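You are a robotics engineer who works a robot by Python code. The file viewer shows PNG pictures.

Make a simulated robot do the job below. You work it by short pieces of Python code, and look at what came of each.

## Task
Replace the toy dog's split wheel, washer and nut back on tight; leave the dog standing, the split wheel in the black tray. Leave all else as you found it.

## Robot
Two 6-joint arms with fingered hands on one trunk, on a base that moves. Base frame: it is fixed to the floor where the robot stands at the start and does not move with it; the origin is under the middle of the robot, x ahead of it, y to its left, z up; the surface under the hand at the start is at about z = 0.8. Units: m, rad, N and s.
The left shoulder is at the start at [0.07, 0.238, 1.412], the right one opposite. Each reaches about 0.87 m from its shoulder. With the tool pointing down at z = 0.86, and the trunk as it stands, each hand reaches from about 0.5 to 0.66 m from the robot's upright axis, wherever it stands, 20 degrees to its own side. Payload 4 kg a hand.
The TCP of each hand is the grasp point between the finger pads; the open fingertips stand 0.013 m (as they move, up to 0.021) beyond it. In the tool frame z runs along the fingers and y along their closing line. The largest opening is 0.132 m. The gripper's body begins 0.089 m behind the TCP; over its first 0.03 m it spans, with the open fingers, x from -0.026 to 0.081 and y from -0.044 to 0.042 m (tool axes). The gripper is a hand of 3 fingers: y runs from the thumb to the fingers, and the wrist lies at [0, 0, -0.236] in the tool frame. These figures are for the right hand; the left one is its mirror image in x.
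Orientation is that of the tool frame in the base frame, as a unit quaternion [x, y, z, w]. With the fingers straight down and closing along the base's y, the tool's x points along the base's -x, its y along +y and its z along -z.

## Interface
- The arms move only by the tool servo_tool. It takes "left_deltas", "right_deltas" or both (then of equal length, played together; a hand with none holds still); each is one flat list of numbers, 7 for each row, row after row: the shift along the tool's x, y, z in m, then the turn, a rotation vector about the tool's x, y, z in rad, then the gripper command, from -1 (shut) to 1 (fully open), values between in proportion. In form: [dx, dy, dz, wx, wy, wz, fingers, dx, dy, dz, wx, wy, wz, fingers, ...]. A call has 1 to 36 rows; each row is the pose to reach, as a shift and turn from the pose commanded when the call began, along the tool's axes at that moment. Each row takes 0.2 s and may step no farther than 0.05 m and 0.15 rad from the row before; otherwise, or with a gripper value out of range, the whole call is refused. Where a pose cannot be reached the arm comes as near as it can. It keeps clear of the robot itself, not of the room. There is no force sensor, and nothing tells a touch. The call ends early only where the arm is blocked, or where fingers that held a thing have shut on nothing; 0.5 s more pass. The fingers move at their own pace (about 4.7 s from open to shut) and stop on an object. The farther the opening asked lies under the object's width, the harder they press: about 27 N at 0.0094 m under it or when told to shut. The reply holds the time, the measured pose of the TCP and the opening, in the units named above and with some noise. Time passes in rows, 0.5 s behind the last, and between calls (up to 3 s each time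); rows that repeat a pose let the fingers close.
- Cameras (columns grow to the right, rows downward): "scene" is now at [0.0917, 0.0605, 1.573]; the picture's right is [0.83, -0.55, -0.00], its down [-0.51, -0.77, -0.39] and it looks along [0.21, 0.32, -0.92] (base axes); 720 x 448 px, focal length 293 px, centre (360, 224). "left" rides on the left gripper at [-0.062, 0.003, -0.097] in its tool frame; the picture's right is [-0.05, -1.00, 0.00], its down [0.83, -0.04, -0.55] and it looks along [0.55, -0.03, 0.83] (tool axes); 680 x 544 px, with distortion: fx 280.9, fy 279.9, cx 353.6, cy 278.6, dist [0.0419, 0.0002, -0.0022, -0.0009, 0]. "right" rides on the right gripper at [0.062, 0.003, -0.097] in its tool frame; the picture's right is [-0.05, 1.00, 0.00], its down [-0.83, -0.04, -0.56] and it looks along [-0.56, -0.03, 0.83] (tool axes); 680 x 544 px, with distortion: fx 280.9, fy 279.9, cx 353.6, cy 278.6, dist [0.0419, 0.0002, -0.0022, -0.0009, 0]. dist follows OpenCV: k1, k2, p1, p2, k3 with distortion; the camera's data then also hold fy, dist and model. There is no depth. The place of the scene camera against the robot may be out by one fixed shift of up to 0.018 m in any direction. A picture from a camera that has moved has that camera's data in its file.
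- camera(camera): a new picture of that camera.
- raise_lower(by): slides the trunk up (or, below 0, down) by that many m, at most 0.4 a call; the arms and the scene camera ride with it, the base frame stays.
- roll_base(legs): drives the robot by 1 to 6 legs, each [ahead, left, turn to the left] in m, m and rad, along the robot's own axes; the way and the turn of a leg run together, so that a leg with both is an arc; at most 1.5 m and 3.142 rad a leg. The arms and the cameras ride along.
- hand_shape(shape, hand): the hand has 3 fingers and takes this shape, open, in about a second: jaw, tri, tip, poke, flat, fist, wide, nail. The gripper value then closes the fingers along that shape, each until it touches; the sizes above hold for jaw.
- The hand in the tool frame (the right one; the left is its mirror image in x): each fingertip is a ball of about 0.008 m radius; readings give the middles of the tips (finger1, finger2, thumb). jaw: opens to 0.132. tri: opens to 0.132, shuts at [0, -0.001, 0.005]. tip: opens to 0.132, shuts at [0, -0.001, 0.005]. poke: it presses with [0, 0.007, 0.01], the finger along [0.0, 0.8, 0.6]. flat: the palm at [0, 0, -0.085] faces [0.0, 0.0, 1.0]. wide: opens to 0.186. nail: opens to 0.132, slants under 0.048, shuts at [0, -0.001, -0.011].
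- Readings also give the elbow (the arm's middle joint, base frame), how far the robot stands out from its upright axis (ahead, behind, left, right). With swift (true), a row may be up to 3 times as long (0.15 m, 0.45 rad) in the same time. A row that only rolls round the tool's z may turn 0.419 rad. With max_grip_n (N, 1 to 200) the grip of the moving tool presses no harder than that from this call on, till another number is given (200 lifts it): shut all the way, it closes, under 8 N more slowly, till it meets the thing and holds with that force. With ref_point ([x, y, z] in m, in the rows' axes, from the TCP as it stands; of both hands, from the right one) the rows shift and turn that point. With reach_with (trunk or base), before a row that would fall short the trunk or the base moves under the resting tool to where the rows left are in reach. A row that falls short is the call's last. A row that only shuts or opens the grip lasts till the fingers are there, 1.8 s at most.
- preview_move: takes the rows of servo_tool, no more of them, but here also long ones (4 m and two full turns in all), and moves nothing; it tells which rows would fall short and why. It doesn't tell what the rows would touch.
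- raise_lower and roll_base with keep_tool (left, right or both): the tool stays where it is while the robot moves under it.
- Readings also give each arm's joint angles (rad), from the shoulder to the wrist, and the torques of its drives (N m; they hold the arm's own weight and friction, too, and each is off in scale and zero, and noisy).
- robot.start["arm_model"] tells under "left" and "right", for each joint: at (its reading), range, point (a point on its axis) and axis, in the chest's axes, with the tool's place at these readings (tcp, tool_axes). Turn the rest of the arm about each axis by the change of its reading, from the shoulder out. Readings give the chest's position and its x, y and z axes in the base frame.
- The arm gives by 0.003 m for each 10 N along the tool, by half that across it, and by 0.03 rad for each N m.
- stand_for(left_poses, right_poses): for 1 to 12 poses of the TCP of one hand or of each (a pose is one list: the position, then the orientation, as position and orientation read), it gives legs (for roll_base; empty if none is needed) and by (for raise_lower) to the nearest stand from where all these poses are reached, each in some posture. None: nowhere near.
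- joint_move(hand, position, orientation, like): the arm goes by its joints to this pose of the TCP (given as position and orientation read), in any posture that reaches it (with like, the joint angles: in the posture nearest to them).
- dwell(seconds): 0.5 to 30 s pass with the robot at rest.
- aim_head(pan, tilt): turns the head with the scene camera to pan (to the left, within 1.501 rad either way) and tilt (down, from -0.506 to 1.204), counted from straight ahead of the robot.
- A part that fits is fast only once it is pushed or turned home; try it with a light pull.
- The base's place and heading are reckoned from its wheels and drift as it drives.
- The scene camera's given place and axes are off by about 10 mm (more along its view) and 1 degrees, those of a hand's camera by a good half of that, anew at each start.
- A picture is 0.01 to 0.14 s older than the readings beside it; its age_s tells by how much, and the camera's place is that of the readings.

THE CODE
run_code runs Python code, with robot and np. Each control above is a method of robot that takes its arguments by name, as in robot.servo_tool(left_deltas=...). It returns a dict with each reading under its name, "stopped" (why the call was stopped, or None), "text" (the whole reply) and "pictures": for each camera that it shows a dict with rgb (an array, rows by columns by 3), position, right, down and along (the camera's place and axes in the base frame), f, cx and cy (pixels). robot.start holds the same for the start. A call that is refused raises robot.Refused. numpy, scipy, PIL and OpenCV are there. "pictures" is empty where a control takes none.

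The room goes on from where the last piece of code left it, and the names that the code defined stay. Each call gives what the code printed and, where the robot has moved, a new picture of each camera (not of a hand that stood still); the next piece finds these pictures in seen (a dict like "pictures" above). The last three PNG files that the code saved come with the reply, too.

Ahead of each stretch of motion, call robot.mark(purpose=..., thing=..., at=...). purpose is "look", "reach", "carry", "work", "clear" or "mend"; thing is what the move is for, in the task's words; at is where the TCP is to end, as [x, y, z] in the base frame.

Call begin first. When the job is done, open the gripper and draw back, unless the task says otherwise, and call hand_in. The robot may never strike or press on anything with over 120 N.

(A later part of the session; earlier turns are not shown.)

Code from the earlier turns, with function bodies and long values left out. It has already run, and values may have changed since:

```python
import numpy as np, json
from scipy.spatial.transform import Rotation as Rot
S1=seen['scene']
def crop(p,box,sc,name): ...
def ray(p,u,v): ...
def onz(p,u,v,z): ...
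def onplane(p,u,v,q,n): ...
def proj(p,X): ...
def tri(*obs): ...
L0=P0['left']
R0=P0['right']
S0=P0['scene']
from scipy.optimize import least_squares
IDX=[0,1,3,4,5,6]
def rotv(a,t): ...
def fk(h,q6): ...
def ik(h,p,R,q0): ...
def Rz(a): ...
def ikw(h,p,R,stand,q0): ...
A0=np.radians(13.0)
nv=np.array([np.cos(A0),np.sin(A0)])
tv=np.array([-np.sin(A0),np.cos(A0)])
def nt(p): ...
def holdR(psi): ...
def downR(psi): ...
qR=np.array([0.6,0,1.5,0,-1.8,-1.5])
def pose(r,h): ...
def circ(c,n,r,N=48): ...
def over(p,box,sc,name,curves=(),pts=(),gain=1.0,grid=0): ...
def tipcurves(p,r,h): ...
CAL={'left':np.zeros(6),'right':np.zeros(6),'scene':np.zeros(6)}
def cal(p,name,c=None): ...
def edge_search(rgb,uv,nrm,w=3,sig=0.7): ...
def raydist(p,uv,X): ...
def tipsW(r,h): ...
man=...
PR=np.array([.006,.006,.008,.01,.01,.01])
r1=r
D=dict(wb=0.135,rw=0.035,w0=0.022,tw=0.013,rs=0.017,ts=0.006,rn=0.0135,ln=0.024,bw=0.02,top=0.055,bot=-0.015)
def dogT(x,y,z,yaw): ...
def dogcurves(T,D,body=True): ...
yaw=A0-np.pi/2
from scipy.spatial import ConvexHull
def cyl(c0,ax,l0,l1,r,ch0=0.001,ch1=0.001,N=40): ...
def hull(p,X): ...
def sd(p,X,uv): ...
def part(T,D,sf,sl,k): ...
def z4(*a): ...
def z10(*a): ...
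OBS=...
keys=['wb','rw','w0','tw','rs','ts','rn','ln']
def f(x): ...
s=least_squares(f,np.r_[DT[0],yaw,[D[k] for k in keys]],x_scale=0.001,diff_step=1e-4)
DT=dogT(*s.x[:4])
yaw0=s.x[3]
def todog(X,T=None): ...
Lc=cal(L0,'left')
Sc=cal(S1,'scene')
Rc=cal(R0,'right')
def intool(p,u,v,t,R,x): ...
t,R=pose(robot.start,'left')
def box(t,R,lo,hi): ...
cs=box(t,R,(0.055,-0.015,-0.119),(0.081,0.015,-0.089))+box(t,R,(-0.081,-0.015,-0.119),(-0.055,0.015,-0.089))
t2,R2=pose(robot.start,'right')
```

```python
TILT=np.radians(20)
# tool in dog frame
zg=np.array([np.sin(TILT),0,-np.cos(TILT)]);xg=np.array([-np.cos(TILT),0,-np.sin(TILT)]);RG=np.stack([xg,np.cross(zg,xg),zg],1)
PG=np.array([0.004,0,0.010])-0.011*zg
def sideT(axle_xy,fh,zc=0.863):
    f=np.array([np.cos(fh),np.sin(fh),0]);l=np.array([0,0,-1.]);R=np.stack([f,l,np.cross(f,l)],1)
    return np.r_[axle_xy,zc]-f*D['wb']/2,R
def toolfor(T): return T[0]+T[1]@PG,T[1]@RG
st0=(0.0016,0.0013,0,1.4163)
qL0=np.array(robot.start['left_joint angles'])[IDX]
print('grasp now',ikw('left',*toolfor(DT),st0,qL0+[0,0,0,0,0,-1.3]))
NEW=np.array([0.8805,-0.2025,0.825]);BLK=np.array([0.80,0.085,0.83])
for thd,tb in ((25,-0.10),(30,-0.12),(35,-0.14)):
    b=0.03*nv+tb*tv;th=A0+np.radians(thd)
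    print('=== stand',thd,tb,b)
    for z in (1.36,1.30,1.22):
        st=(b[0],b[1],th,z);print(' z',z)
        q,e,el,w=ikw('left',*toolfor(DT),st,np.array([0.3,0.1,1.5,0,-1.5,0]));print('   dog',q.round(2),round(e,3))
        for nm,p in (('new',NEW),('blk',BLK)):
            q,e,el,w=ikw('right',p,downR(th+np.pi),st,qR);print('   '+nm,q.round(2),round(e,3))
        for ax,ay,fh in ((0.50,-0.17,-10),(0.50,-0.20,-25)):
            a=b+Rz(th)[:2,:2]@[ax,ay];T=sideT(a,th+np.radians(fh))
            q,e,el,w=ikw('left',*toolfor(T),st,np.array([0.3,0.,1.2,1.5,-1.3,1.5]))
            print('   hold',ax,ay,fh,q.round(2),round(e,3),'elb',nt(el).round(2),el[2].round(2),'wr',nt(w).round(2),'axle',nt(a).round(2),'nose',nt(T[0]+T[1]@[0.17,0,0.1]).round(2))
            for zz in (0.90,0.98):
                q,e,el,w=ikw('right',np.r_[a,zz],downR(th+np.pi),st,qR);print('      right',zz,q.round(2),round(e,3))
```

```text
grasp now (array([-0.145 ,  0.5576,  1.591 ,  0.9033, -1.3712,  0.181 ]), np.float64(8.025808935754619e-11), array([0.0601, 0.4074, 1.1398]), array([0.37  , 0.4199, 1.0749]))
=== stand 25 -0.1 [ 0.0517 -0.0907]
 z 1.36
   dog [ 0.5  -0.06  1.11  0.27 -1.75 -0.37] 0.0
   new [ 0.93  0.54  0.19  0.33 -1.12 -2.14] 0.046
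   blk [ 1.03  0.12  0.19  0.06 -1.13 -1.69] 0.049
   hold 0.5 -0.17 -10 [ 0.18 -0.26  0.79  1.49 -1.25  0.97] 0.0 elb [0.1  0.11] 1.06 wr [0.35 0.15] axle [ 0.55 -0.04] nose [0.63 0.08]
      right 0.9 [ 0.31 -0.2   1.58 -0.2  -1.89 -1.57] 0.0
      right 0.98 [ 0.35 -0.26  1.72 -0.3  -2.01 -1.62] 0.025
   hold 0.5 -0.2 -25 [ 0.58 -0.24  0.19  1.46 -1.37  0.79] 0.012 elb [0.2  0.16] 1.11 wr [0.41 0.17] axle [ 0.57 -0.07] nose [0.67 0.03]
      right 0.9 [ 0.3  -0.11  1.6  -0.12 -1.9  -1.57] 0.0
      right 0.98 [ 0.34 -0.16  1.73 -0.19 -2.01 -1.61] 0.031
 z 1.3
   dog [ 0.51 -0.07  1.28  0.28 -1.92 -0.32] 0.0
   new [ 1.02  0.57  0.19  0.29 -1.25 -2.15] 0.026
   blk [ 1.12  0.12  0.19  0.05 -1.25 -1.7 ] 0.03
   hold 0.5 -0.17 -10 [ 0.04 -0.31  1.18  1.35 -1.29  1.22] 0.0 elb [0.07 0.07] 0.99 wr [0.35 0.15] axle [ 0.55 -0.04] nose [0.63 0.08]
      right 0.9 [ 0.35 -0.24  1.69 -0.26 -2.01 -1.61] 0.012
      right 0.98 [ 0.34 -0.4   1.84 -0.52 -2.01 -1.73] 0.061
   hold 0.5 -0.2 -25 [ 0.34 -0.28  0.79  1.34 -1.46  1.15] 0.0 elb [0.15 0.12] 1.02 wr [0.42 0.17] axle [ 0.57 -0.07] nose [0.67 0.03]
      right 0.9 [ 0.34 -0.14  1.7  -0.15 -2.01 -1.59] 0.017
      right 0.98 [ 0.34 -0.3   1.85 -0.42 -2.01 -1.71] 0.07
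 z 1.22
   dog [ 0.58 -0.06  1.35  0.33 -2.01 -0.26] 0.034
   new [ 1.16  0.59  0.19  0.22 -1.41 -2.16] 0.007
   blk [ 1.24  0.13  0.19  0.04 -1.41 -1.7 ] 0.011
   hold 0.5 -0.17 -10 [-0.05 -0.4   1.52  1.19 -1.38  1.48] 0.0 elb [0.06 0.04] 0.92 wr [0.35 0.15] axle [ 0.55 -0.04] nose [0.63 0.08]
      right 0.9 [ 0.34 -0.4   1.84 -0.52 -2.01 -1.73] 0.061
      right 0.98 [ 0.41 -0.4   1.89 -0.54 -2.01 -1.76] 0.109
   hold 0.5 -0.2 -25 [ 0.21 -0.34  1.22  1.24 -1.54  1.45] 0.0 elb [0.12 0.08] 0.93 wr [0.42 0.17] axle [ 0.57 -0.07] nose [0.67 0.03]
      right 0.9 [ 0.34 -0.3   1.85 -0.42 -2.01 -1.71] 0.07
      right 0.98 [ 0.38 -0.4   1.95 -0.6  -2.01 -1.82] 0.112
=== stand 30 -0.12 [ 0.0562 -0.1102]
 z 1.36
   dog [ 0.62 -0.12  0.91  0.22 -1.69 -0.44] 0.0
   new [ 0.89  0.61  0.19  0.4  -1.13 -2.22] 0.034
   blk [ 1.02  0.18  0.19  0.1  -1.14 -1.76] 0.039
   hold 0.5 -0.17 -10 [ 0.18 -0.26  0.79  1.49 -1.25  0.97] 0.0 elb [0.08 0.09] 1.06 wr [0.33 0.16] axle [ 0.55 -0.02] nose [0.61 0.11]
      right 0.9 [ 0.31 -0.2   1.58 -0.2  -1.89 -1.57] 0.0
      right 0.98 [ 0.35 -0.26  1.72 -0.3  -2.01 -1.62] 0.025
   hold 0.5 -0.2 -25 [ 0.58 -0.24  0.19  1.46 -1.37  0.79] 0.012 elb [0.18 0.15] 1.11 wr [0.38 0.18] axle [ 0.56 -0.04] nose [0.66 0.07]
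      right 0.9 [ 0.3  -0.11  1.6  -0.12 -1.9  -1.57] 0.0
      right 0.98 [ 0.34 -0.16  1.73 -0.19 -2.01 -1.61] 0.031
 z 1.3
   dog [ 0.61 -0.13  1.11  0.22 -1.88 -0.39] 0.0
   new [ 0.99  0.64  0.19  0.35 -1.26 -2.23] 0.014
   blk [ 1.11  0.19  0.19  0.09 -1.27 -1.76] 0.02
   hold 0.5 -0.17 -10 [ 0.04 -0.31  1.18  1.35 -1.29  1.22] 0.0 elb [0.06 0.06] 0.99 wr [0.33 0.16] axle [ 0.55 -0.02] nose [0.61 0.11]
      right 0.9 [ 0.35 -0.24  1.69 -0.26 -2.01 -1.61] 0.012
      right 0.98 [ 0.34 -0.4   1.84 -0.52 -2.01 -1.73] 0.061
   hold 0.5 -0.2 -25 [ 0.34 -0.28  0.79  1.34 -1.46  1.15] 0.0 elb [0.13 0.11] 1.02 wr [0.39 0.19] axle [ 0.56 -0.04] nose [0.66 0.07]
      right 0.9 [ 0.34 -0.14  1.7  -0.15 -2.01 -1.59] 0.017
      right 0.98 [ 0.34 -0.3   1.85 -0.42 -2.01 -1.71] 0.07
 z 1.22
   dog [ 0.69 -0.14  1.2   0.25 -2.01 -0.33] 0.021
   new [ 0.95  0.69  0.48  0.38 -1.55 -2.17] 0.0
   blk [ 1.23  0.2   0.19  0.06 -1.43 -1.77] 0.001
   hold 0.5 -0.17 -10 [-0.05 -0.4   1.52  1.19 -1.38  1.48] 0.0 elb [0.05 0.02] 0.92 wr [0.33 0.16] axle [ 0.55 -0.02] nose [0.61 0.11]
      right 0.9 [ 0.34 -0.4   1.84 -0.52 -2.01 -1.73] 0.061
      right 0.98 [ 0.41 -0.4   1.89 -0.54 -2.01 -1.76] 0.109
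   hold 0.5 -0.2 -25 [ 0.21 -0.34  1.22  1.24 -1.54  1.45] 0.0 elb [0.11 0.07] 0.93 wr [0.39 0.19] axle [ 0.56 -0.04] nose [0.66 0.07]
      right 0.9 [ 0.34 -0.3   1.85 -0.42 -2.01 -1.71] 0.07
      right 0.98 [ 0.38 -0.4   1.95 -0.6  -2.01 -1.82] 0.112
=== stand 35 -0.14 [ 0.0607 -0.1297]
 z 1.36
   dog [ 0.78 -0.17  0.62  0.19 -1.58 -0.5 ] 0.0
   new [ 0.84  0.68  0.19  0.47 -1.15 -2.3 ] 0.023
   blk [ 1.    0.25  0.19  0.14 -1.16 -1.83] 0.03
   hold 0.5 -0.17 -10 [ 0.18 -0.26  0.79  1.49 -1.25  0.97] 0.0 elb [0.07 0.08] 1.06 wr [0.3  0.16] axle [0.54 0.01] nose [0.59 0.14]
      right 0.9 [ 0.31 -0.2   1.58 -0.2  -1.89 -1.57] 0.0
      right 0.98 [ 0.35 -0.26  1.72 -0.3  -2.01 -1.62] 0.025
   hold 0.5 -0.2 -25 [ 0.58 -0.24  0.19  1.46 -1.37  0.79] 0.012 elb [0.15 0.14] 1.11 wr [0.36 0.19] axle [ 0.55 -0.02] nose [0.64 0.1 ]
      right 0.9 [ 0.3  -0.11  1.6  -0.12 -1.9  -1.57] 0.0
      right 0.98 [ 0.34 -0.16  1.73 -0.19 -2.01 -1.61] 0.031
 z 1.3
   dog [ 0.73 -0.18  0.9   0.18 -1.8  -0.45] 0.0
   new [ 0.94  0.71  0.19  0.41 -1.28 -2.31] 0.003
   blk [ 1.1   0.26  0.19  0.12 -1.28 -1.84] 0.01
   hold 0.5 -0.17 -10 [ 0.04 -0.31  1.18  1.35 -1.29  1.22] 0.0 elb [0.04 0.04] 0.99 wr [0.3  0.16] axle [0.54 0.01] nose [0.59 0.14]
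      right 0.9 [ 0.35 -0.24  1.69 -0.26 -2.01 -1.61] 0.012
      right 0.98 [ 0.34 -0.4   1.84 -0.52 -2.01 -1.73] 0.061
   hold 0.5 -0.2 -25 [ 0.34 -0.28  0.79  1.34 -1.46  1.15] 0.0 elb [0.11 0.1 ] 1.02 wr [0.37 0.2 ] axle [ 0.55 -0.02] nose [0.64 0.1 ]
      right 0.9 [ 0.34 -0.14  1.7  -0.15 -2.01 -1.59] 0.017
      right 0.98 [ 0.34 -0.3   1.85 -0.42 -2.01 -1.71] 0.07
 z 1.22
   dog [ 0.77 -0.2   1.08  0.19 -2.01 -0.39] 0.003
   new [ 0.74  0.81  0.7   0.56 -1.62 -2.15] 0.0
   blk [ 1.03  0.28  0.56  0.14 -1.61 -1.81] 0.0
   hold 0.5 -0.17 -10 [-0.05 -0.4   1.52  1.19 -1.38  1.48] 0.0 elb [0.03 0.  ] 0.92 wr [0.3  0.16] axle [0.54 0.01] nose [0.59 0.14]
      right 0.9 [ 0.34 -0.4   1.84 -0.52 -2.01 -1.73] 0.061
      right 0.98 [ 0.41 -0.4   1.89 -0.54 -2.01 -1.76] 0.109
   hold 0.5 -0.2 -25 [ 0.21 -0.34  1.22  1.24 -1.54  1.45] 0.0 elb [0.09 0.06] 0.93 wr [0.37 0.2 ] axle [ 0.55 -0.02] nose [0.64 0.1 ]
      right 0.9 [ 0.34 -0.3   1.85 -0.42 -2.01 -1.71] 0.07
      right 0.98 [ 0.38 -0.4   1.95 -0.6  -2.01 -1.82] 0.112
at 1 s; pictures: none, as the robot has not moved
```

```python
for nm,uv,z in [('bin near right base',(357,245.3),0.8),('bin near base',(280,244.7),0.8),('blk1',(369,179),0.82),('blk2',(407,168),0.82),('blk3',(421.5,189.5),0.82),('blk4',(381.5,204),0.82),('blk4 base',(383,207),0.8),('shelf l',(247.5,355.5),0),('shelf r',(468,362),0)]:
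    X=onz(Sc,*uv,z);print(nm,X,nt(X))
X=onplane(Sc,300,230,np.r_[nv*0.555,0],np.r_[nv,0]);print('bin rim',X, nt(onz(Lc,300,12,X[2])),nt(onz(Sc,358.5,225,X[2])))
def sideT(axle_xy,fh,lean=0.,zt=0.8):
    f=np.array([np.cos(fh),np.sin(fh),0]);R=np.stack([f,np.cross([0,0,1.],f),[0,0,1.]],1)@rotv([1,0,0],-(np.pi/2-lean))
    zc=zt+0.0623*np.cos(lean)+0.0105*np.sin(lean)
    return np.r_[axle_xy,zc]-f*D['wb']/2,R
def axleR(a,psi):
    z=-np.array(a);x=np.array([np.cos(psi),np.sin(psi),0]);x=x-z*(x@z);x/=np.linalg.norm(x);return np.stack([x,np.cross(z,x),z],1)
def show(thd,nb,tb,zs,ax,ay,fh,lean):
    b=nb*nv+tb*tv;th=A0+np.radians(thd);a=b+Rz(th)[:2,:2]@[ax,ay];T=sideT(a,th+np.radians(fh),np.radians(lean))
    print('=== stand',thd,nb,tb,b,'axle',nt(a).round(3),'nose',nt(T[0]+T[1]@[0.17,0,0.1]).round(3),'head',nt(T[0]+T[1]@[0.11,0,0.125]).round(3))
    for i,z in enumerate(zs):
        st=(b[0],b[1],th,z);print(' z',z)
        q,e,el,w=ikw('left',*toolfor(T),st,np.array([0.3,0.,1.2,1.5,-1.3,1.5]))
        print('   hold',q.round(2),round(e,3),'elb',nt(el).round(2),el[2].round(2),'wr',nt(w).round(2),w[2].round(2))
        if i==0:
            q,e,el,w=ikw('left',*toolfor(DT),st,np.array([0.3,0.1,1.5,0,-1.5,0]));print('   dog',q.round(2),round(e,3))
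            for l in (0.04,0.13):
                q,e,el,w=ikw('right',T[0]+T[1]@[D['wb']/2,-l,0],axleR(-T[1][:,1],th+np.pi),st,qR);print('   right',l,q.round(2),round(e,3))
        else:
            for nm,p in (('new',NEW),('new+',NEW+[0,0,0.06]),('blk',BLK)):
                q,e,el,w=ikw('right',p,downR(th+np.pi),st,qR);print('   '+nm,q.round(2),round(e,3),el.round(2))
BLK=np.array([0.79,0.07,0.83])
show(25,0.05,-0.14,(1.37,1.2),0.46,-0.11,-20,20)
show(28,0.05,-0.15,(1.37,1.22),0.45,-0.11,-15,20)
show(32,0.045,-0.15,(1.39,1.24),0.44,-0.11,-10,15)
```

```text
bin near right base [0.5425 0.1533 0.8   ] [0.5631 0.0273]
bin near base [0.4864 0.3802 0.8   ] [0.5594 0.2611]
blk1 [0.7903 0.1762 0.82  ] [ 0.8097 -0.0061]
blk2 [0.8725 0.0589 0.82  ] [ 0.8634 -0.1389]
blk3 [ 0.789 -0.004  0.82 ] [ 0.7679 -0.1814]
blk4 [0.6975 0.1124 0.82  ] [ 0.7049 -0.0474]
blk4 base [0.7015 0.107  0.8   ] [ 0.7076 -0.0536]
shelf l [0.2171 0.6427 0.    ] [0.3561 0.5774]
shelf r [ 0.462  -0.4229  0.    ] [ 0.355 -0.516]
bin rim [0.4998 0.3025 0.8966] [0.5552 0.3618] [0.5751 0.0223]
=== stand 25 0.05 -0.14 [ 0.0802 -0.1252] axle [ 0.513 -0.045] nose [0.607 0.057] head [0.545 0.075]
 z 1.37
   hold [ 0.01 -0.19  1.3   1.07 -1.42  1.23] 0.0 elb [0.07 0.06] 1.05 wr [0.35 0.17] 0.95
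   dog [ 0.5   0.03  1.08  0.34 -1.73 -0.42] 0.0
   right 0.04 [ 0.06 -0.15  1.82  0.18 -1.76 -1.5 ] 0.0
   right 0.13 [ 0.12 -0.05  2.04  0.32 -2.01 -1.39] 0.005
 z 1.2
   hold [-0.04 -0.33  1.88  0.93 -1.73  1.67] 0.0 elb [0.07 0.02] 0.89 wr [0.35 0.17] 0.95
   new [ 0.91  0.57  0.69  0.34 -1.68 -2.  ] 0.0 [ 0.57 -0.27  1.06]
   new+ [ 0.95  0.6   0.81  0.34 -1.83 -1.98] 0.0 [ 0.58 -0.27  1.07]
   blk [ 1.07  0.07  0.57  0.03 -1.65 -1.63] 0.0 [ 0.53 -0.11  1.07]
=== stand 28 0.05 -0.15 [ 0.0825 -0.1349] axle [ 0.499 -0.036] nose [0.577 0.079] head [0.514 0.088]
 z 1.37
   hold [-0.1  -0.22  1.41  1.06 -1.36  1.25] 0.0 elb [0.03 0.03] 1.05 wr [0.3  0.15] 0.95
   dog [ 0.57 -0.01  0.97  0.3  -1.7  -0.47] 0.0
   right 0.04 [ 0.06 -0.14  1.83  0.2  -1.79 -1.5 ] 0.0
   right 0.13 [ 0.11 -0.02  2.04  0.37 -2.01 -1.37] 0.01
 z 1.22
   hold [-0.16 -0.38  1.92  0.87 -1.65  1.61] 0.0 elb [ 0.04 -0.02] 0.92 wr [0.3  0.15] 0.95
   new [ 0.82  0.63  0.75  0.41 -1.66 -2.02] 0.0 [ 0.57 -0.28  1.06]
   new+ [ 0.85  0.66  0.87  0.43 -1.81 -1.99] 0.0 [ 0.58 -0.28  1.07]
   blk [ 1.01  0.12  0.63  0.06 -1.65 -1.67] 0.0 [ 0.53 -0.11  1.07]
=== stand 32 0.045 -0.15 [ 0.0776 -0.136 ] axle [ 0.476 -0.01 ] nose [0.535 0.118] head [0.47  0.118]
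 z 1.39
   hold [-0.14 -0.21  1.31  1.2  -1.26  1.14] 0.0 elb [0.   0.02] 1.07 wr [0.25 0.15] 0.93
   dog [ 0.7  -0.09  0.69  0.24 -1.56 -0.52] 0.0
   right 0.04 [ 0.06 -0.21  1.78  0.05 -1.79 -1.55] 0.0
   right 0.13 [ 0.1  -0.16  1.99  0.11 -2.01 -1.5 ] 0.016
 z 1.24
   hold [-0.26 -0.37  1.9   0.96 -1.51  1.54] 0.0 elb [-0.   -0.04] 0.94 wr [0.25 0.15] 0.93
   new [ 0.73  0.72  0.75  0.51 -1.61 -2.07] 0.0 [ 0.57 -0.28  1.08]
   new+ [ 0.74  0.77  0.89  0.55 -1.76 -2.03] 0.0 [ 0.58 -0.29  1.09]
   blk [ 0.93  0.21  0.7   0.12 -1.64 -1.73] 0.0 [ 0.53 -0.11  1.07]
at 1 s; pictures: none, as the robot has not moved
```

```python
CMD={h:pose(r1,h) for h in('left','right')}
CMD['left']=(np.array([0.3594,0.4396,1.0137]),CMD['left'][1]);CMD['right']=(np.array([0.4331,-0.2377,0.9036]),CMD['right'][1])
GRIP={'left':1.,'right':1.}
def gv(op): return float(np.clip(2*op/0.132-1,-1,1))
def delta(c,p,R,g): return list(c[1].T@(np.array(p)-c[0]))+list(Rot.from_matrix(c[1].T@R).as_rotvec())+[g]
def flat(c,path):
    out=[];prev=np.zeros(3)
    for p,R,g in path:
        d=np.array(delta(c,p,R,g));w=d[3:6];n=np.linalg.norm(w)
        if n>1e-9:
            alt=w-2*np.pi*w/n
            if np.linalg.norm(alt-prev)<np.linalg.norm(w-prev): w=alt
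        prev=w;d[3:6]=w;out+=[float(v) for v in d]
    return out
def seg(a,b,g,step=0.04,rstep=0.13,n=None):
    w=Rot.from_matrix(a[1].T@b[1]).as_rotvec();d=np.array(b[0])-a[0]
    n=n or max(1,int(np.ceil(max(np.linalg.norm(d)/step,np.linalg.norm(w)/rstep)-1e-9)))
    return [(a[0]+d*k/n,a[1]@Rot.from_rotvec(w*k/n).as_matrix(),g) for k in range(1,n+1)]
def emul(p,R,st):
    C=Rz(st[2]);return C.T@(p-np.array([st[0],st[1],st[3]]))+np.array([st0[0],st0[1],st0[3]]),C.T@R
def prev(h,path):
    r=robot.preview_move(**{h+'_deltas':flat(CMD[h],path)});return r['text']
for thd,nb,tb,ax,ay,fh,lean in [(30,0.05,-0.16,0.425,-0.11,-8,15),(30,0.05,-0.16,0.43,-0.09,-12,20)]:
    show(thd,nb,tb,(1.41,1.25),ax,ay,fh,lean)
    b=nb*nv+tb*tv;th=A0+np.radians(thd);a=b+Rz(th)[:2,:2]@[ax,ay];T=sideT(a,th+np.radians(fh),np.radians(lean))
    for z in (1.41,1.25):
        print(z,prev('left',seg(CMD['left'],emul(*toolfor(T),(b[0],b[1],th,z)),1,n=10)))
```

```text
=== stand 30 0.05 -0.16 [ 0.0847 -0.1447] axle [ 0.473 -0.043] nose [0.532 0.085] head [0.467 0.085]
 z 1.41
   hold [-0.18 -0.21  1.27  1.24 -1.21  1.07] 0.0 elb [0.   0.01] 1.09 wr [0.25 0.12] 0.93
   dog [ 0.69 -0.03  0.64  0.28 -1.51 -0.54] 0.0
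   right 0.04 [ 0.01 -0.2   1.78  0.05 -1.75 -1.56] 0.0
   right 0.13 [ 0.06 -0.16  2.    0.11 -2.01 -1.51] 0.005
 z 1.25
   hold [-0.34 -0.4   1.92  0.95 -1.48  1.48] 0.0 elb [-0.01 -0.07] 0.96 wr [0.25 0.12] 0.93
   new [ 0.76  0.64  0.72  0.45 -1.59 -2.04] 0.0 [ 0.57 -0.28  1.08]
   new+ [ 0.77  0.69  0.88  0.48 -1.76 -1.99] 0.0 [ 0.58 -0.29  1.09]
   blk [ 0.99  0.14  0.57  0.08 -1.57 -1.69] 0.0 [ 0.53 -0.11  1.1 ]
1.41 left hand would fall short: row 10 (row 10: the arm would meet the robot's body; short by 0.032 m and 0.087 rad; the last pose is in reach with the trunk moved by -0.8 m; with reach_with the robot looks for a place from which the rows are in reach)
left fingertips at the last pose, as now bent (base frame): [[0.378, -0.065, 0.802], [0.354, -0.07, 0.8], [0.36, -0.105, 0.945]]
1.25 left hand would fall short: row 9, 10 (row 9: the arm would meet the robot's body; short by 0.027 m and 0.07 rad; the last pose is in reach with the trunk moved by -0.65 m; with reach_with the robot looks for a place from which the rows are in reach)
left fingertips at the last pose, as now bent (base frame): [[0.377, -0.065, 0.962], [0.354, -0.07, 0.96], [0.36, -0.105, 1.105]]
=== stand 30 0.05 -0.16 [ 0.0847 -0.1447] axle [ 0.467 -0.023] nose [0.535 0.098] head [0.471 0.102]
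 z 1.41
   hold [-0.15 -0.17  1.33  1.15 -1.27  1.14] 0.0 elb [0.   0.02] 1.09 wr [0.26 0.15] 0.95
   dog [ 0.69 -0.03  0.64  0.28 -1.51 -0.54] 0.0
   right 0.04 [-0.01 -0.2   1.77  0.14 -1.69 -1.54] 0.0
   right 0.13 [ 0.04 -0.12  2.01  0.23 -1.96 -1.46] 0.0
 z 1.25
   hold [-0.27 -0.32  1.94  0.93 -1.56  1.55] 0.0 elb [-0.   -0.03] 0.95 wr [0.26 0.15] 0.95
   new [ 0.76  0.64  0.72  0.45 -1.59 -2.04] 0.0 [ 0.57 -0.28  1.08]
   new+ [ 0.77  0.69  0.88  0.48 -1.76 -1.99] 0.0 [ 0.58 -0.29  1.09]
   blk [ 0.99  0.14  0.57  0.08 -1.57 -1.69] 0.0 [ 0.53 -0.11  1.1 ]
1.41 every row is in reach
left fingertips at the last pose, as now bent (base frame): [[0.387, -0.036, 0.805], [0.364, -0.039, 0.802], [0.364, -0.087, 0.943]]
1.25 left hand would fall short: row 9, 10 (row 9: the arm would meet the robot's body; short by 0.003 m and 0.0 rad; the last pose is in reach with the trunk moved by -0.65 m; with reach_with the robot looks for a place from which the rows are in reach)
left fingertips at the last pose, as now bent (base frame): [[0.387, -0.037, 0.965], [0.363, -0.039, 0.962], [0.364, -0.087, 1.103]]
at 1 s; pictures: scene
```

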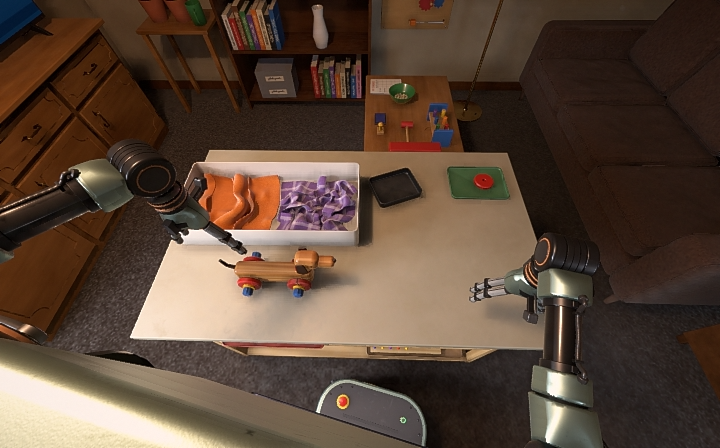

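```python
LOG=[]
def brief(r,hs=('left','right')):
    print('t',r['clock'],'stopped',r['stopped'],'chest',r['chest position'])
    for h in hs:
        p,R=pose(r,h)
        print(' ',h,p,'err(tool)mm',(CMD[h][1].T@(p-CMD[h][0])*1000).round(1),'rot',Rot.from_matrix(CMD[h][1].T@R).as_rotvec().round(3),'open',r[h+'_opening'],'q',r[h+'_joint angles'],'tq',r[h+'_joint torques'],'tips',r[h+'_fingertips'])
def go(h,path,quiet=False,**kw):
    global last
    for i in range(0,len(path),36):
        pp=path[i:i+36]
        r=robot.servo_tool(**{h+'_deltas':flat(CMD[h],pp)},**kw)
        CMD[h]=(np.array(pp[-1][0]),np.array(pp[-1][1]));GRIP[h]=pp[-1][2];last=r;LOG.append(r)
        if r['stopped']:
            print('STOPPED',r['text']);raise RuntimeError('stopped')
    if not quiet: brief(r,(h,))
    return r
def ease(a,b,g,step=0.045,rstep=0.14,nmin=2):
    w=Rot.from_matrix(a[1].T@b[1]).as_rotvec();d=np.array(b[0])-a[0]
    n=max(nmin,int(np.ceil(1.25*max(np.linalg.norm(d)/step,np.linalg.norm(w)/rstep))))
    s=np.arange(1,n+1)/n;s=0.5*s+0.5*(3*s**2-2*s**3)
    return [(a[0]+d*k,a[1]@Rot.from_rotvec(w*k).as_matrix(),g) for k in s]
pg,Rg=toolfor(DT);pre=(pg-0.065*Rg[:,2],Rg);print(pg,pre[0])
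path=ease(CMD['left'],pre,gv(0.072))
print(prev('left',path))
robot.mark(purpose="reach",thing="toy dog",at=[float(v) for v in pg])
r=go('left',path);print(r['pictures'].keys())
```

```text
[0.3881 0.3412 0.8527] [0.3831 0.3628 0.9138]
every row is in reach
left fingertips at the last pose, as now bent (base frame): [[0.458, 0.365, 0.913], [0.453, 0.387, 0.905], [0.31, 0.343, 0.91]]
t 5.1 stopped None chest [0.0015, 0.001, 1.4163]
  left [0.3823 0.3623 0.9143] err(tool)mm [-0.5 -0.9 -0.4] rot [-0.    -0.     0.001] open 0.0713 q [-0.216, 0.766, 0.0, 1.756, 1.079, -1.374, 0.307] tq [3.35, 8.12, -0.65, 3.66, 0.4, 0.02, -0.39] tips [[-0.0121, 0.0424, 0.0053], [0.0122, 0.043, 0.0056], [-0.0003, -0.0454, 0.0032]]
dict_keys([])
at 5 s; pictures: scene, left
```

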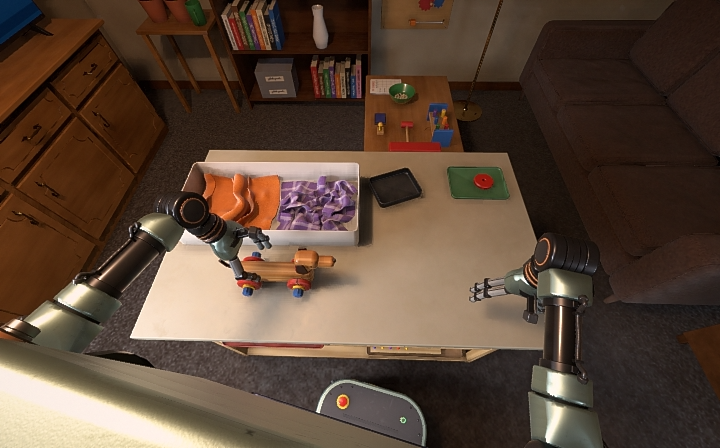

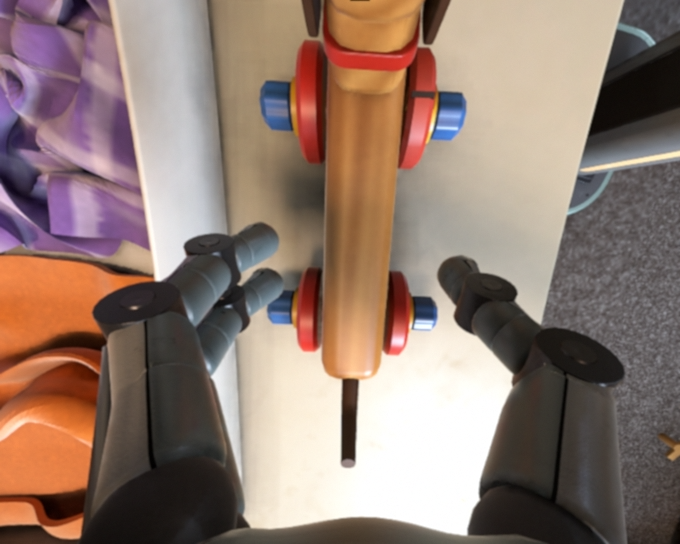

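```python
L1=seen['left'];rL1=last;S2=seen['scene']
rr=robot.camera(camera='left');print(rr.keys(),rr['text'],rr['pictures']['left']['position'],L1['position'])
def doghulls(p,T,D,which=None):
    return [hull(p,part(T,D,sf,sl,k))[2] for sf in(1,-1) for sl in(1,-1) for k in 'wsn' if which is None or (sf,sl) in which]
q=cal(L1,'left')
over(q,(230,0,490,200),5,'a.png',doghulls(q,DT,D),grid=20)
over(q,(220,200,500,400),5,'b.png',doghulls(q,DT,D)+tipcurves(q,last,'left'),grid=20)
```

```text
dict_keys(['stopped', 'text', 'taken', 'pictures']) taken [0.3915 0.3377 1.0268] [0.3915 0.3377 1.0268]
at 5 s; pictures: a.png, b.png
```

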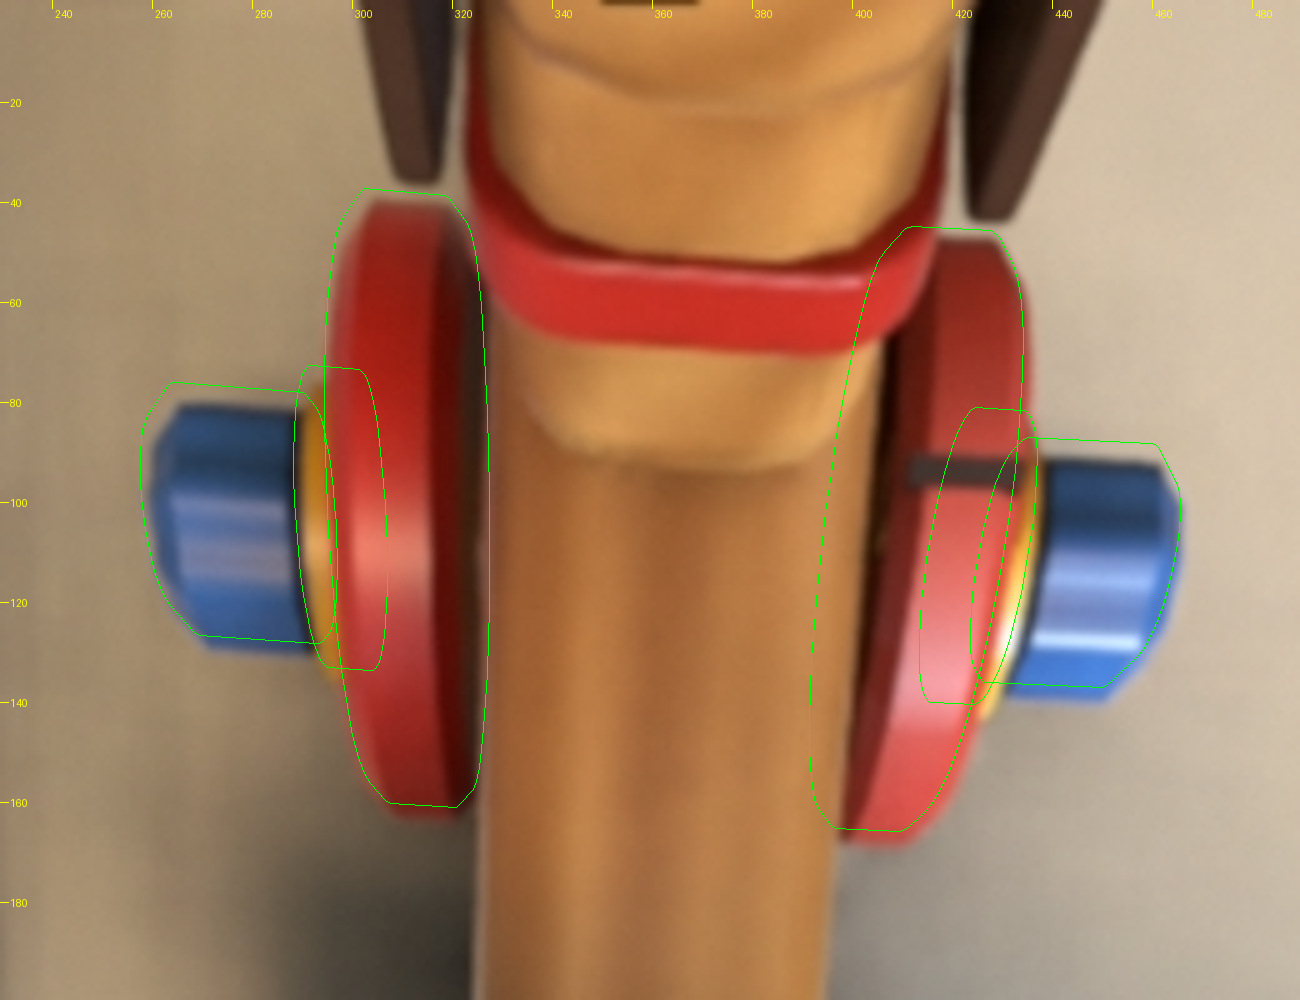

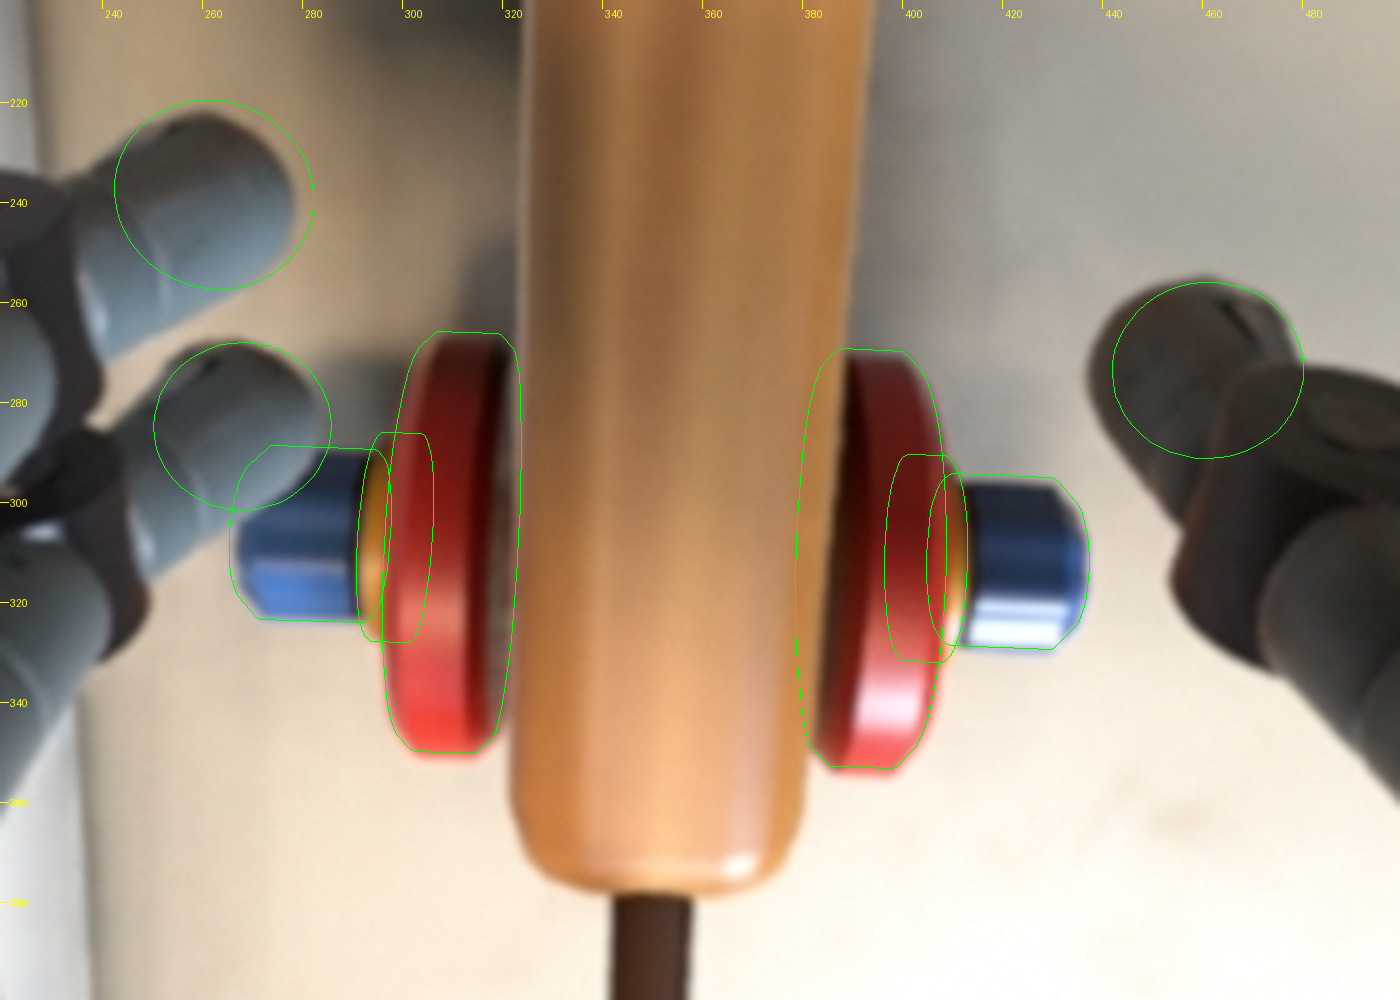

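```python
def zz(box,sc): return lambda *a:[(x/sc+box[0]-.5,y/sc+box[1]-.5) for x,y in a]
za=zz((230,0),5);zb=zz((220,200),5)
OBS1=[('left',L1,(1,1,'n'),za((230,406),(260,652),(152,520))),
('left',L1,(1,-1,'n'),za((1100,461),(1060,700),(1181,565))),
('left',L1,(1,1,'w'),za((410,202),(425,822),(331,550),(345,720),(345,270))),
('left',L1,(1,-1,'w'),za((965,238),(880,846),(1033,360),(965,745))),
('left',L1,(-1,1,'n'),zb((335,452),(310,620),(236,550))),
('left',L1,(-1,-1,'n'),zb((1015,482),(1010,653),(1089,570))),
('left',L1,(-1,1,'w'),zb((470,335),(450,758),(392,690),(410,390))),
('left',L1,(-1,-1,'w'),zb((880,352),(860,778),(935,420),(925,720)))]
TIP1=[zb((200,113),(295,205),(270,143)),zb((240,340),(322,422),(298,365)),zb((1205,276),(1089,372),(1115,308))]
def f(x):
    T=dogT(*x[:4]);d=dict(D);d.update(zip(keys,x[4:12]));C={'left':x[12:18],'scene':x[18:24]}
    o=[sd(cal(p,n,C[n]),part(T,d,*k),uv)/0.7 for n,p,k,uv in OBS+OBS1]
    o+=[C['left']/PR,(C['scene']-CAL['scene'])/np.array([.003,.003,.004,.004,.004,.004])]
    o+=[(raydist(cal(L0,'left',C['left']),m,X)-0.008)/0.0015 for m,X in zip(man['left'],tipsW(robot.start,'left'))]
    o+=[(raydist(cal(L1,'left',C['left']),m,X)-0.008)/0.0015 for m,X in zip(TIP1,tipsW(rL1,'left'))]
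    return np.concatenate(o)
x0=np.r_[DT[0],yaw0,[D[k] for k in keys],CAL['left'],CAL['scene']]
s=least_squares(lambda d:f(x0+(d-1)*1e-2),np.ones(24),diff_step=1e-4);x=x0+(s.x-1)*1e-2;print(x[:4],x[4:12],x[12:18],x[18:],np.sqrt(np.mean(s.fun**2)),sep='\n')
DT=DT0=dogT(*x[:4]);yaw0=x[3];D.update(zip(keys,map(float,x[4:12])));CAL['left']=x[12:18];CAL['scene']=x[18:]
for nm,p,n,uv in [('L far',L0,'left',z4((620,450))),('L near',L0,'left',z4((620,683))),('S far',S1,'scene',z10((700,268))),('S near',S1,'scene',z10((700,468))),('L1 far',L1,'left',zb((520,200))),('L1 near',L1,'left',zb((857,200)))]:
    print(nm,[todog(onz(cal(p,n),*uv[0],DT[0][2]+u))[1:].round(4) for u in(-0.01,0.02,0.05)])
X,e=tri((cal(L0,'left'),*z4((1045,510))[0]),(cal(L1,'left'),*za((690,468))[0]));print('neck base',todog(X),e)
X,e=tri((cal(L0,'left'),324.6,197.6),(cal(L1,'left'),348.5,463));print('tail',todog(X),e)
```

```text
[ 0.3868  0.343   0.8344 -1.3464]
[0.1338 0.0316 0.024  0.0125 0.0156 0.0062 0.0129 0.019 ]
[-0.0001 -0.0003 -0.009  -0.0083 -0.0119 -0.0045]
[-0.0131 -0.0029  0.0053 -0.0032 -0.0064  0.0001]
0.6375898092732629
L far [array([ 0.018, -0.01 ]), array([0.0226, 0.02  ]), array([0.0272, 0.05  ])]
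L near [array([-0.034, -0.01 ]), array([-0.0241,  0.02  ]), array([-0.0143,  0.05  ])]
S far [array([ 0.0406, -0.01  ]), array([0.0267, 0.02  ]), array([0.0129, 0.05  ])]
S near [array([-0.0191, -0.01  ]), array([-0.0306,  0.02  ]), array([-0.042,  0.05 ])]
L1 far [array([ 0.0241, -0.01  ]), array([0.0212, 0.02  ]), array([0.0183, 0.05  ])]
L1 near [array([-0.0262, -0.01  ]), array([-0.022,  0.02 ]), array([-0.0177,  0.05  ])]
neck base [ 0.0636 -0.0002  0.0419] [0.0011123160554617952, 0.0011123160554618449]
tail [-0.1231 -0.0002  0.079 ] [0.0006597530802991835, 0.0006597530802992872]
at 5 s; pictures: none, as the robot has not moved
```

```python
PG=np.array([0.005,0,0.0175])-0.0045*zg
pg,Rg=toolfor(DT);print(pg)
robot.mark(purpose="reach",thing="toy dog",at=[float(v) for v in pg])
path=ease(CMD['left'],(pg,Rg),gv(0.056),nmin=4)+[(pg,Rg,-1)]
r=go('left',path)
```

```text
[0.3876 0.3396 0.8561]
t 7.7 stopped None chest [0.0018, 0.0009, 1.4163]
  left [0.3867 0.3378 0.8558] err(tool)mm [-1.4 -1.3  0.8] rot [-0.001 -0.    -0.001] open 0.036 q [-0.161, 0.557, 0.0, 1.614, 0.897, -1.368, 0.194] tq [4.1, 6.46, -0.94, 5.02, 0.58, -0.12, -0.35] tips [[-0.0119, 0.0264, 0.0045], [0.0123, 0.0263, 0.005], [0.0005, -0.0242, 0.0025]]
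at 8 s; pictures: scene, left
```

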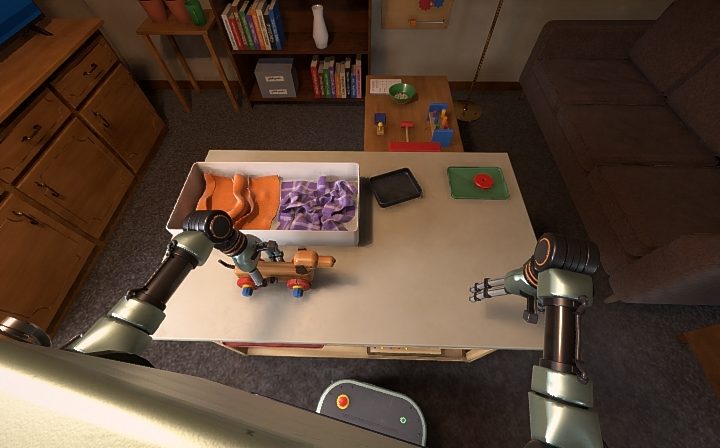

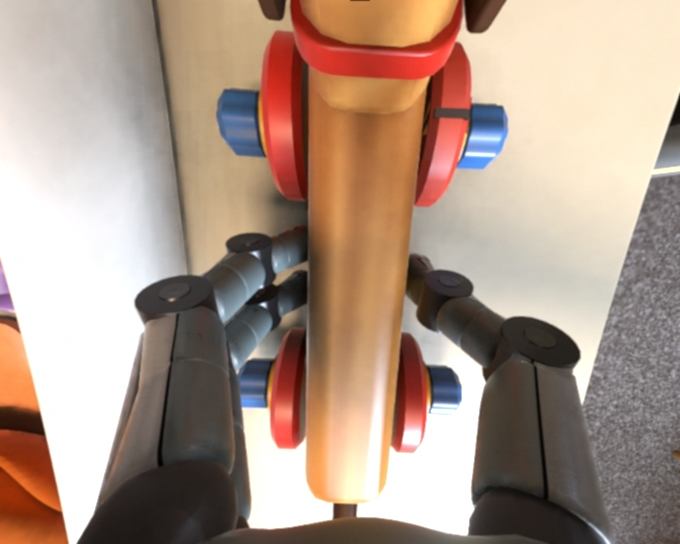

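```python
L2=seen['left'];rL2=last
def pv(h,path): return prev(h,path).split('\n')[0][:170]
for thd,nb,tb,ax,ay,fh,lean in [(31,0.045,-0.18,0.435,-0.085,-12,25),(31,0.045,-0.18,0.44,-0.085,-10,22)]:
    show(thd,nb,tb,(1.415,1.27,1.22),ax,ay,fh,lean)
    b=nb*nv+tb*tv;th=A0+np.radians(thd);a=b+Rz(th)[:2,:2]@[ax,ay];T=sideT(a,th+np.radians(fh),np.radians(lean))
    for z in (1.415,1.355,1.22):
        print(z,pv('left',seg(CMD['left'],emul(*toolfor(T),(b[0],b[1],th,z)),-1,n=10)))
    for l in (0.03,0.12):
        print(l,pv('right',seg(CMD['right'],emul(T[0]+T[1]@[D['wb']/2,-l,0],axleR(-T[1][:,1],th+np.pi),(b[0],b[1],th,1.415)),-1,n=10)))
```

```text
=== stand 31 0.045 -0.18 [ 0.0843 -0.1653] axle [ 0.462 -0.029] nose [0.53 0.09] head [0.466 0.092]
 z 1.415
   hold [-0.15 -0.18  1.38  1.04 -1.25  1.17] 0.0 elb [-0. -0.] 1.1 wr [0.25 0.13] 0.96
   dog [ 0.86 -0.02  0.32  0.29 -1.37 -0.61] 0.0
   right 0.04 [-0.01 -0.13  1.73  0.29 -1.63 -1.53] 0.0
   right 0.13 [ 0.01 -0.01  1.98  0.43 -1.87 -1.4 ] 0.0
 z 1.27
   hold [-0.24 -0.32  1.92  0.85 -1.55  1.52] 0.0 elb [-0.   -0.05] 0.96 wr [0.25 0.13] 0.96
   new [ 0.78  0.61  0.64  0.42 -1.53 -2.05] 0.0 [ 0.58 -0.28  1.1 ]
   new+ [ 0.77  0.66  0.84  0.46 -1.71 -2.  ] 0.0 [ 0.58 -0.3   1.11]
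   blk [ 1.15  0.13  0.19  0.05 -1.34 -1.7 ] 0.002 [ 0.55 -0.11  1.17]
 z 1.22
   hold [-0.23 -0.39  2.06  0.79 -1.67  1.61] 0.0 elb [ 0.01 -0.07] 0.92 wr [0.25 0.13] 0.96
   new [ 0.76  0.66  0.81  0.46 -1.68 -2.01] 0.0 [ 0.58 -0.29  1.05]
   new+ [ 0.8   0.69  0.93  0.48 -1.83 -1.98] 0.0 [ 0.58 -0.3   1.07]
   blk [ 1.04  0.14  0.57  0.07 -1.62 -1.69] 0.0 [ 0.54 -0.12  1.08]
1.415 left hand would fall short: row 10 (row 10: the arm would meet the robot's body; short by 0.008 m and 0.035 rad; the last pose is in reach with the trunk moved by 0.05 m;
1.355 left hand would fall short: row 10 (row 10: the arm would meet the robot's body; short by 0.024 m and 0.087 rad; the last pose is in reach with the trunk moved by -0.8 m;
1.22 left hand would fall short: row 9, 10 (row 9: the arm would meet the robot's body; short by 0.011 m and 0.035 rad; the last pose is in reach with the trunk moved by -0.65
0.03 every row is in reach
0.12 every row is in reach
=== stand 31 0.045 -0.18 [ 0.0843 -0.1653] axle [ 0.466 -0.026] nose [0.529 0.097] head [0.465 0.097]
 z 1.415
   hold [-0.14 -0.18  1.33  1.12 -1.23  1.15] 0.0 elb [-0.  0.] 1.09 wr [0.25 0.13] 0.95
   dog [ 0.86 -0.02  0.32  0.29 -1.37 -0.61] 0.0
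   right 0.04 [ 0.02 -0.17  1.71  0.21 -1.66 -1.53] 0.0
   right 0.13 [ 0.06 -0.08  1.95  0.32 -1.92 -1.43] 0.0
 z 1.27
   hold [-0.25 -0.3   1.89  0.91 -1.49  1.53] 0.0 elb [-0.01 -0.05] 0.96 wr [0.25 0.13] 0.95
   new [ 0.78  0.61  0.64  0.42 -1.53 -2.05] 0.0 [ 0.58 -0.28  1.1 ]
   new+ [ 0.77  0.66  0.84  0.46 -1.71 -2.  ] 0.0 [ 0.58 -0.3   1.11]
   blk [ 1.15  0.13  0.19  0.05 -1.34 -1.7 ] 0.002 [ 0.55 -0.11  1.17]
 z 1.22
   hold [-0.24 -0.37  2.04  0.85 -1.61  1.63] 0.0 elb [ 0.   -0.06] 0.92 wr [0.25 0.13] 0.95
   new [ 0.76  0.66  0.81  0.46 -1.68 -2.01] 0.0 [ 0.58 -0.29  1.05]
   new+ [ 0.8   0.69  0.93  0.48 -1.83 -1.98] 0.0 [ 0.58 -0.3   1.07]
   blk [ 1.04  0.14  0.57  0.07 -1.62 -1.69] 0.0 [ 0.54 -0.12  1.08]
1.415 every row is in reach
1.355 left hand would fall short: row 10 (row 10: the arm would meet the robot's body; short by 0.019 m and 0.07 rad; the last pose is in reach with the trunk moved by -0.8 m; 
1.22 left hand would fall short: row 9, 10 (row 9: the arm would meet the robot's body; short by 0.007 m and 0.017 rad; the last pose is in reach with the trunk moved by -0.65
0.03 every row is in reach
0.12 every row is in reach
at 8 s; pictures: scene
```

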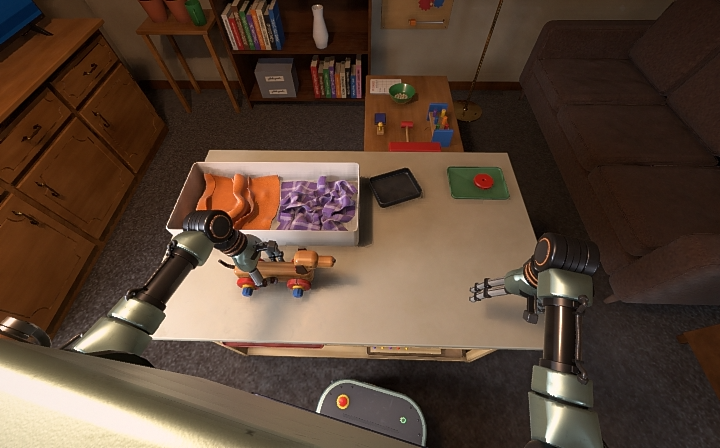

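```python
for thd,nb,tb,ax,ay,fh,lean in [(31,0.045,-0.16,0.45,-0.055,-15,25),(31,0.045,-0.16,0.445,-0.055,-18,30),(33,0.045,-0.16,0.46,-0.06,-16,26)]:
    show(thd,nb,tb,(1.415,1.25),ax,ay,fh,lean)
    b=nb*nv+tb*tv;th=A0+np.radians(thd);a=b+Rz(th)[:2,:2]@[ax,ay];T=sideT(a,th+np.radians(fh),np.radians(lean))
    for z in (1.415,1.355,1.3,1.24):
        print(z,pv('left',seg(CMD['left'],emul(*toolfor(T),(b[0],b[1],th,z)),-1,n=10)))
    for l in (0.03,0.12):
        print(l,pv('right',seg(CMD['right'],emul(T[0]+T[1]@[D['wb']/2,-l,0],axleR(-T[1][:,1],th+np.pi),(b[0],b[1],th,1.415)),-1,n=10)))
```

```text
=== stand 31 0.045 -0.16 [ 0.0798 -0.1458] axle [0.459 0.025] nose [0.533 0.14 ] head [0.469 0.145]
 z 1.415
   hold [-0.06 -0.09  1.31  1.12 -1.32  1.17] 0.0 elb [0.01 0.06] 1.09 wr [0.26 0.2 ] 0.96
   dog [ 0.75 -0.05  0.53  0.27 -1.46 -0.56] 0.0
   right 0.04 [ 0.02 -0.23  1.69  0.19 -1.59 -1.54] 0.0
   right 0.13 [ 0.03 -0.15  1.95  0.28 -1.85 -1.45] 0.0
 z 1.25
   hold [-0.14 -0.17  1.92  0.99 -1.59  1.62] 0.0 elb [-0.    0.02] 0.93 wr [0.26 0.2 ] 0.96
   new [ 0.76  0.66  0.7   0.46 -1.58 -2.06] 0.0 [ 0.57 -0.28  1.08]
   new+ [ 0.77  0.71  0.86  0.49 -1.75 -2.02] 0.0 [ 0.58 -0.29  1.09]
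   blk [ 0.99  0.17  0.56  0.09 -1.56 -1.71] 0.0 [ 0.53 -0.11  1.1 ]
1.415 every row is in reach
1.355 every row is in reach
1.3 every row is in reach
1.24 left hand would fall short: row 10 (row 10: the arm would meet the robot's body; short by 0.004 m and 0.017 rad; the last pose is in reach with the trunk moved by 0.05 m;
0.03 right hand would fall short: row 8, 9, 10 (row 8: the arm would meet the robot's body; short by 0.011 m and 0.035 rad; no clear posture reaches the last pose from here; i
0.12 every row is in reach
=== stand 31 0.045 -0.16 [ 0.0798 -0.1458] axle [0.455 0.022] nose [0.536 0.13 ] head [0.472 0.137]
 z 1.415
   hold [-0.07 -0.11  1.37  1.   -1.36  1.19] 0.0 elb [0.01 0.05] 1.09 wr [0.27 0.2 ] 0.98
   dog [ 0.75 -0.05  0.53  0.27 -1.46 -0.56] 0.0
   right 0.04 [-0.04 -0.17  1.72  0.33 -1.52 -1.54] 0.0
   right 0.13 [-0.05 -0.04  1.99  0.46 -1.75 -1.41] 0.0
 z 1.25
   hold [-0.12 -0.2   1.95  0.89 -1.68  1.6 ] 0.0 elb [0.01 0.02] 0.93 wr [0.27 0.2 ] 0.98
   new [ 0.76  0.66  0.7   0.46 -1.58 -2.06] 0.0 [ 0.57 -0.28  1.08]
   new+ [ 0.77  0.71  0.86  0.49 -1.75 -2.02] 0.0 [ 0.58 -0.29  1.09]
   blk [ 0.99  0.17  0.56  0.09 -1.56 -1.71] 0.0 [ 0.53 -0.11  1.1 ]
1.415 every row is in reach
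1.355 every row is in reach
1.3 every row is in reach
1.24 left hand would fall short: row 10 (row 10: the arm would meet the robot's body; short by 0.014 m and 0.052 rad; the last pose is in reach with the trunk moved by -0.75 m
0.03 right hand would fall short: row 10 (row 10: the arm would meet the robot's body; short by 0.006 m and 0.017 rad; the last pose is in reach with the trunk moved by 0.05 m
0.12 every row is in reach
=== stand 33 0.045 -0.16 [ 0.0798 -0.1458] axle [0.463 0.04 ] nose [0.536 0.156] head [0.472 0.16 ]
 z 1.415
   hold [-0.02 -0.11  1.28  1.09 -1.32  1.17] 0.0 elb [0.01 0.06] 1.09 wr [0.26 0.21] 0.97
   dog [ 0.84 -0.08  0.36  0.25 -1.38 -0.58] 0.0
   right 0.04 [ 0.04 -0.19  1.66  0.24 -1.57 -1.53] 0.0
   right 0.13 [ 0.05 -0.1   1.92  0.34 -1.83 -1.43] 0.0
 z 1.25
   hold [-0.1  -0.18  1.88  0.96 -1.61  1.62] 0.0 elb [0.   0.03] 0.93 wr [0.26 0.21] 0.97
   new [ 0.7   0.72  0.75  0.53 -1.59 -2.07] 0.0 [ 0.57 -0.28  1.08]
   new+ [ 0.7   0.77  0.91  0.57 -1.75 -2.02] 0.0 [ 0.58 -0.3   1.09]
   blk [ 0.93  0.21  0.67  0.12 -1.61 -1.73] 0.0 [ 0.53 -0.12  1.08]
1.415 every row is in reach
1.355 every row is in reach
1.3 every row is in reach
1.24 left hand would fall short: row 10 (row 10: the arm would meet the robot's body; short by 0.009 m and 0.035 rad; the last pose is in reach with the trunk moved by 0.05 m;
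0.03 right hand would fall short: row 9, 10 (row 9: the arm would meet the robot's body; short by 0.005 m and 0.017 rad; the last pose is in reach with the trunk moved by 0.05
0.12 every row is in reach
at 8 s; pictures: scene
```

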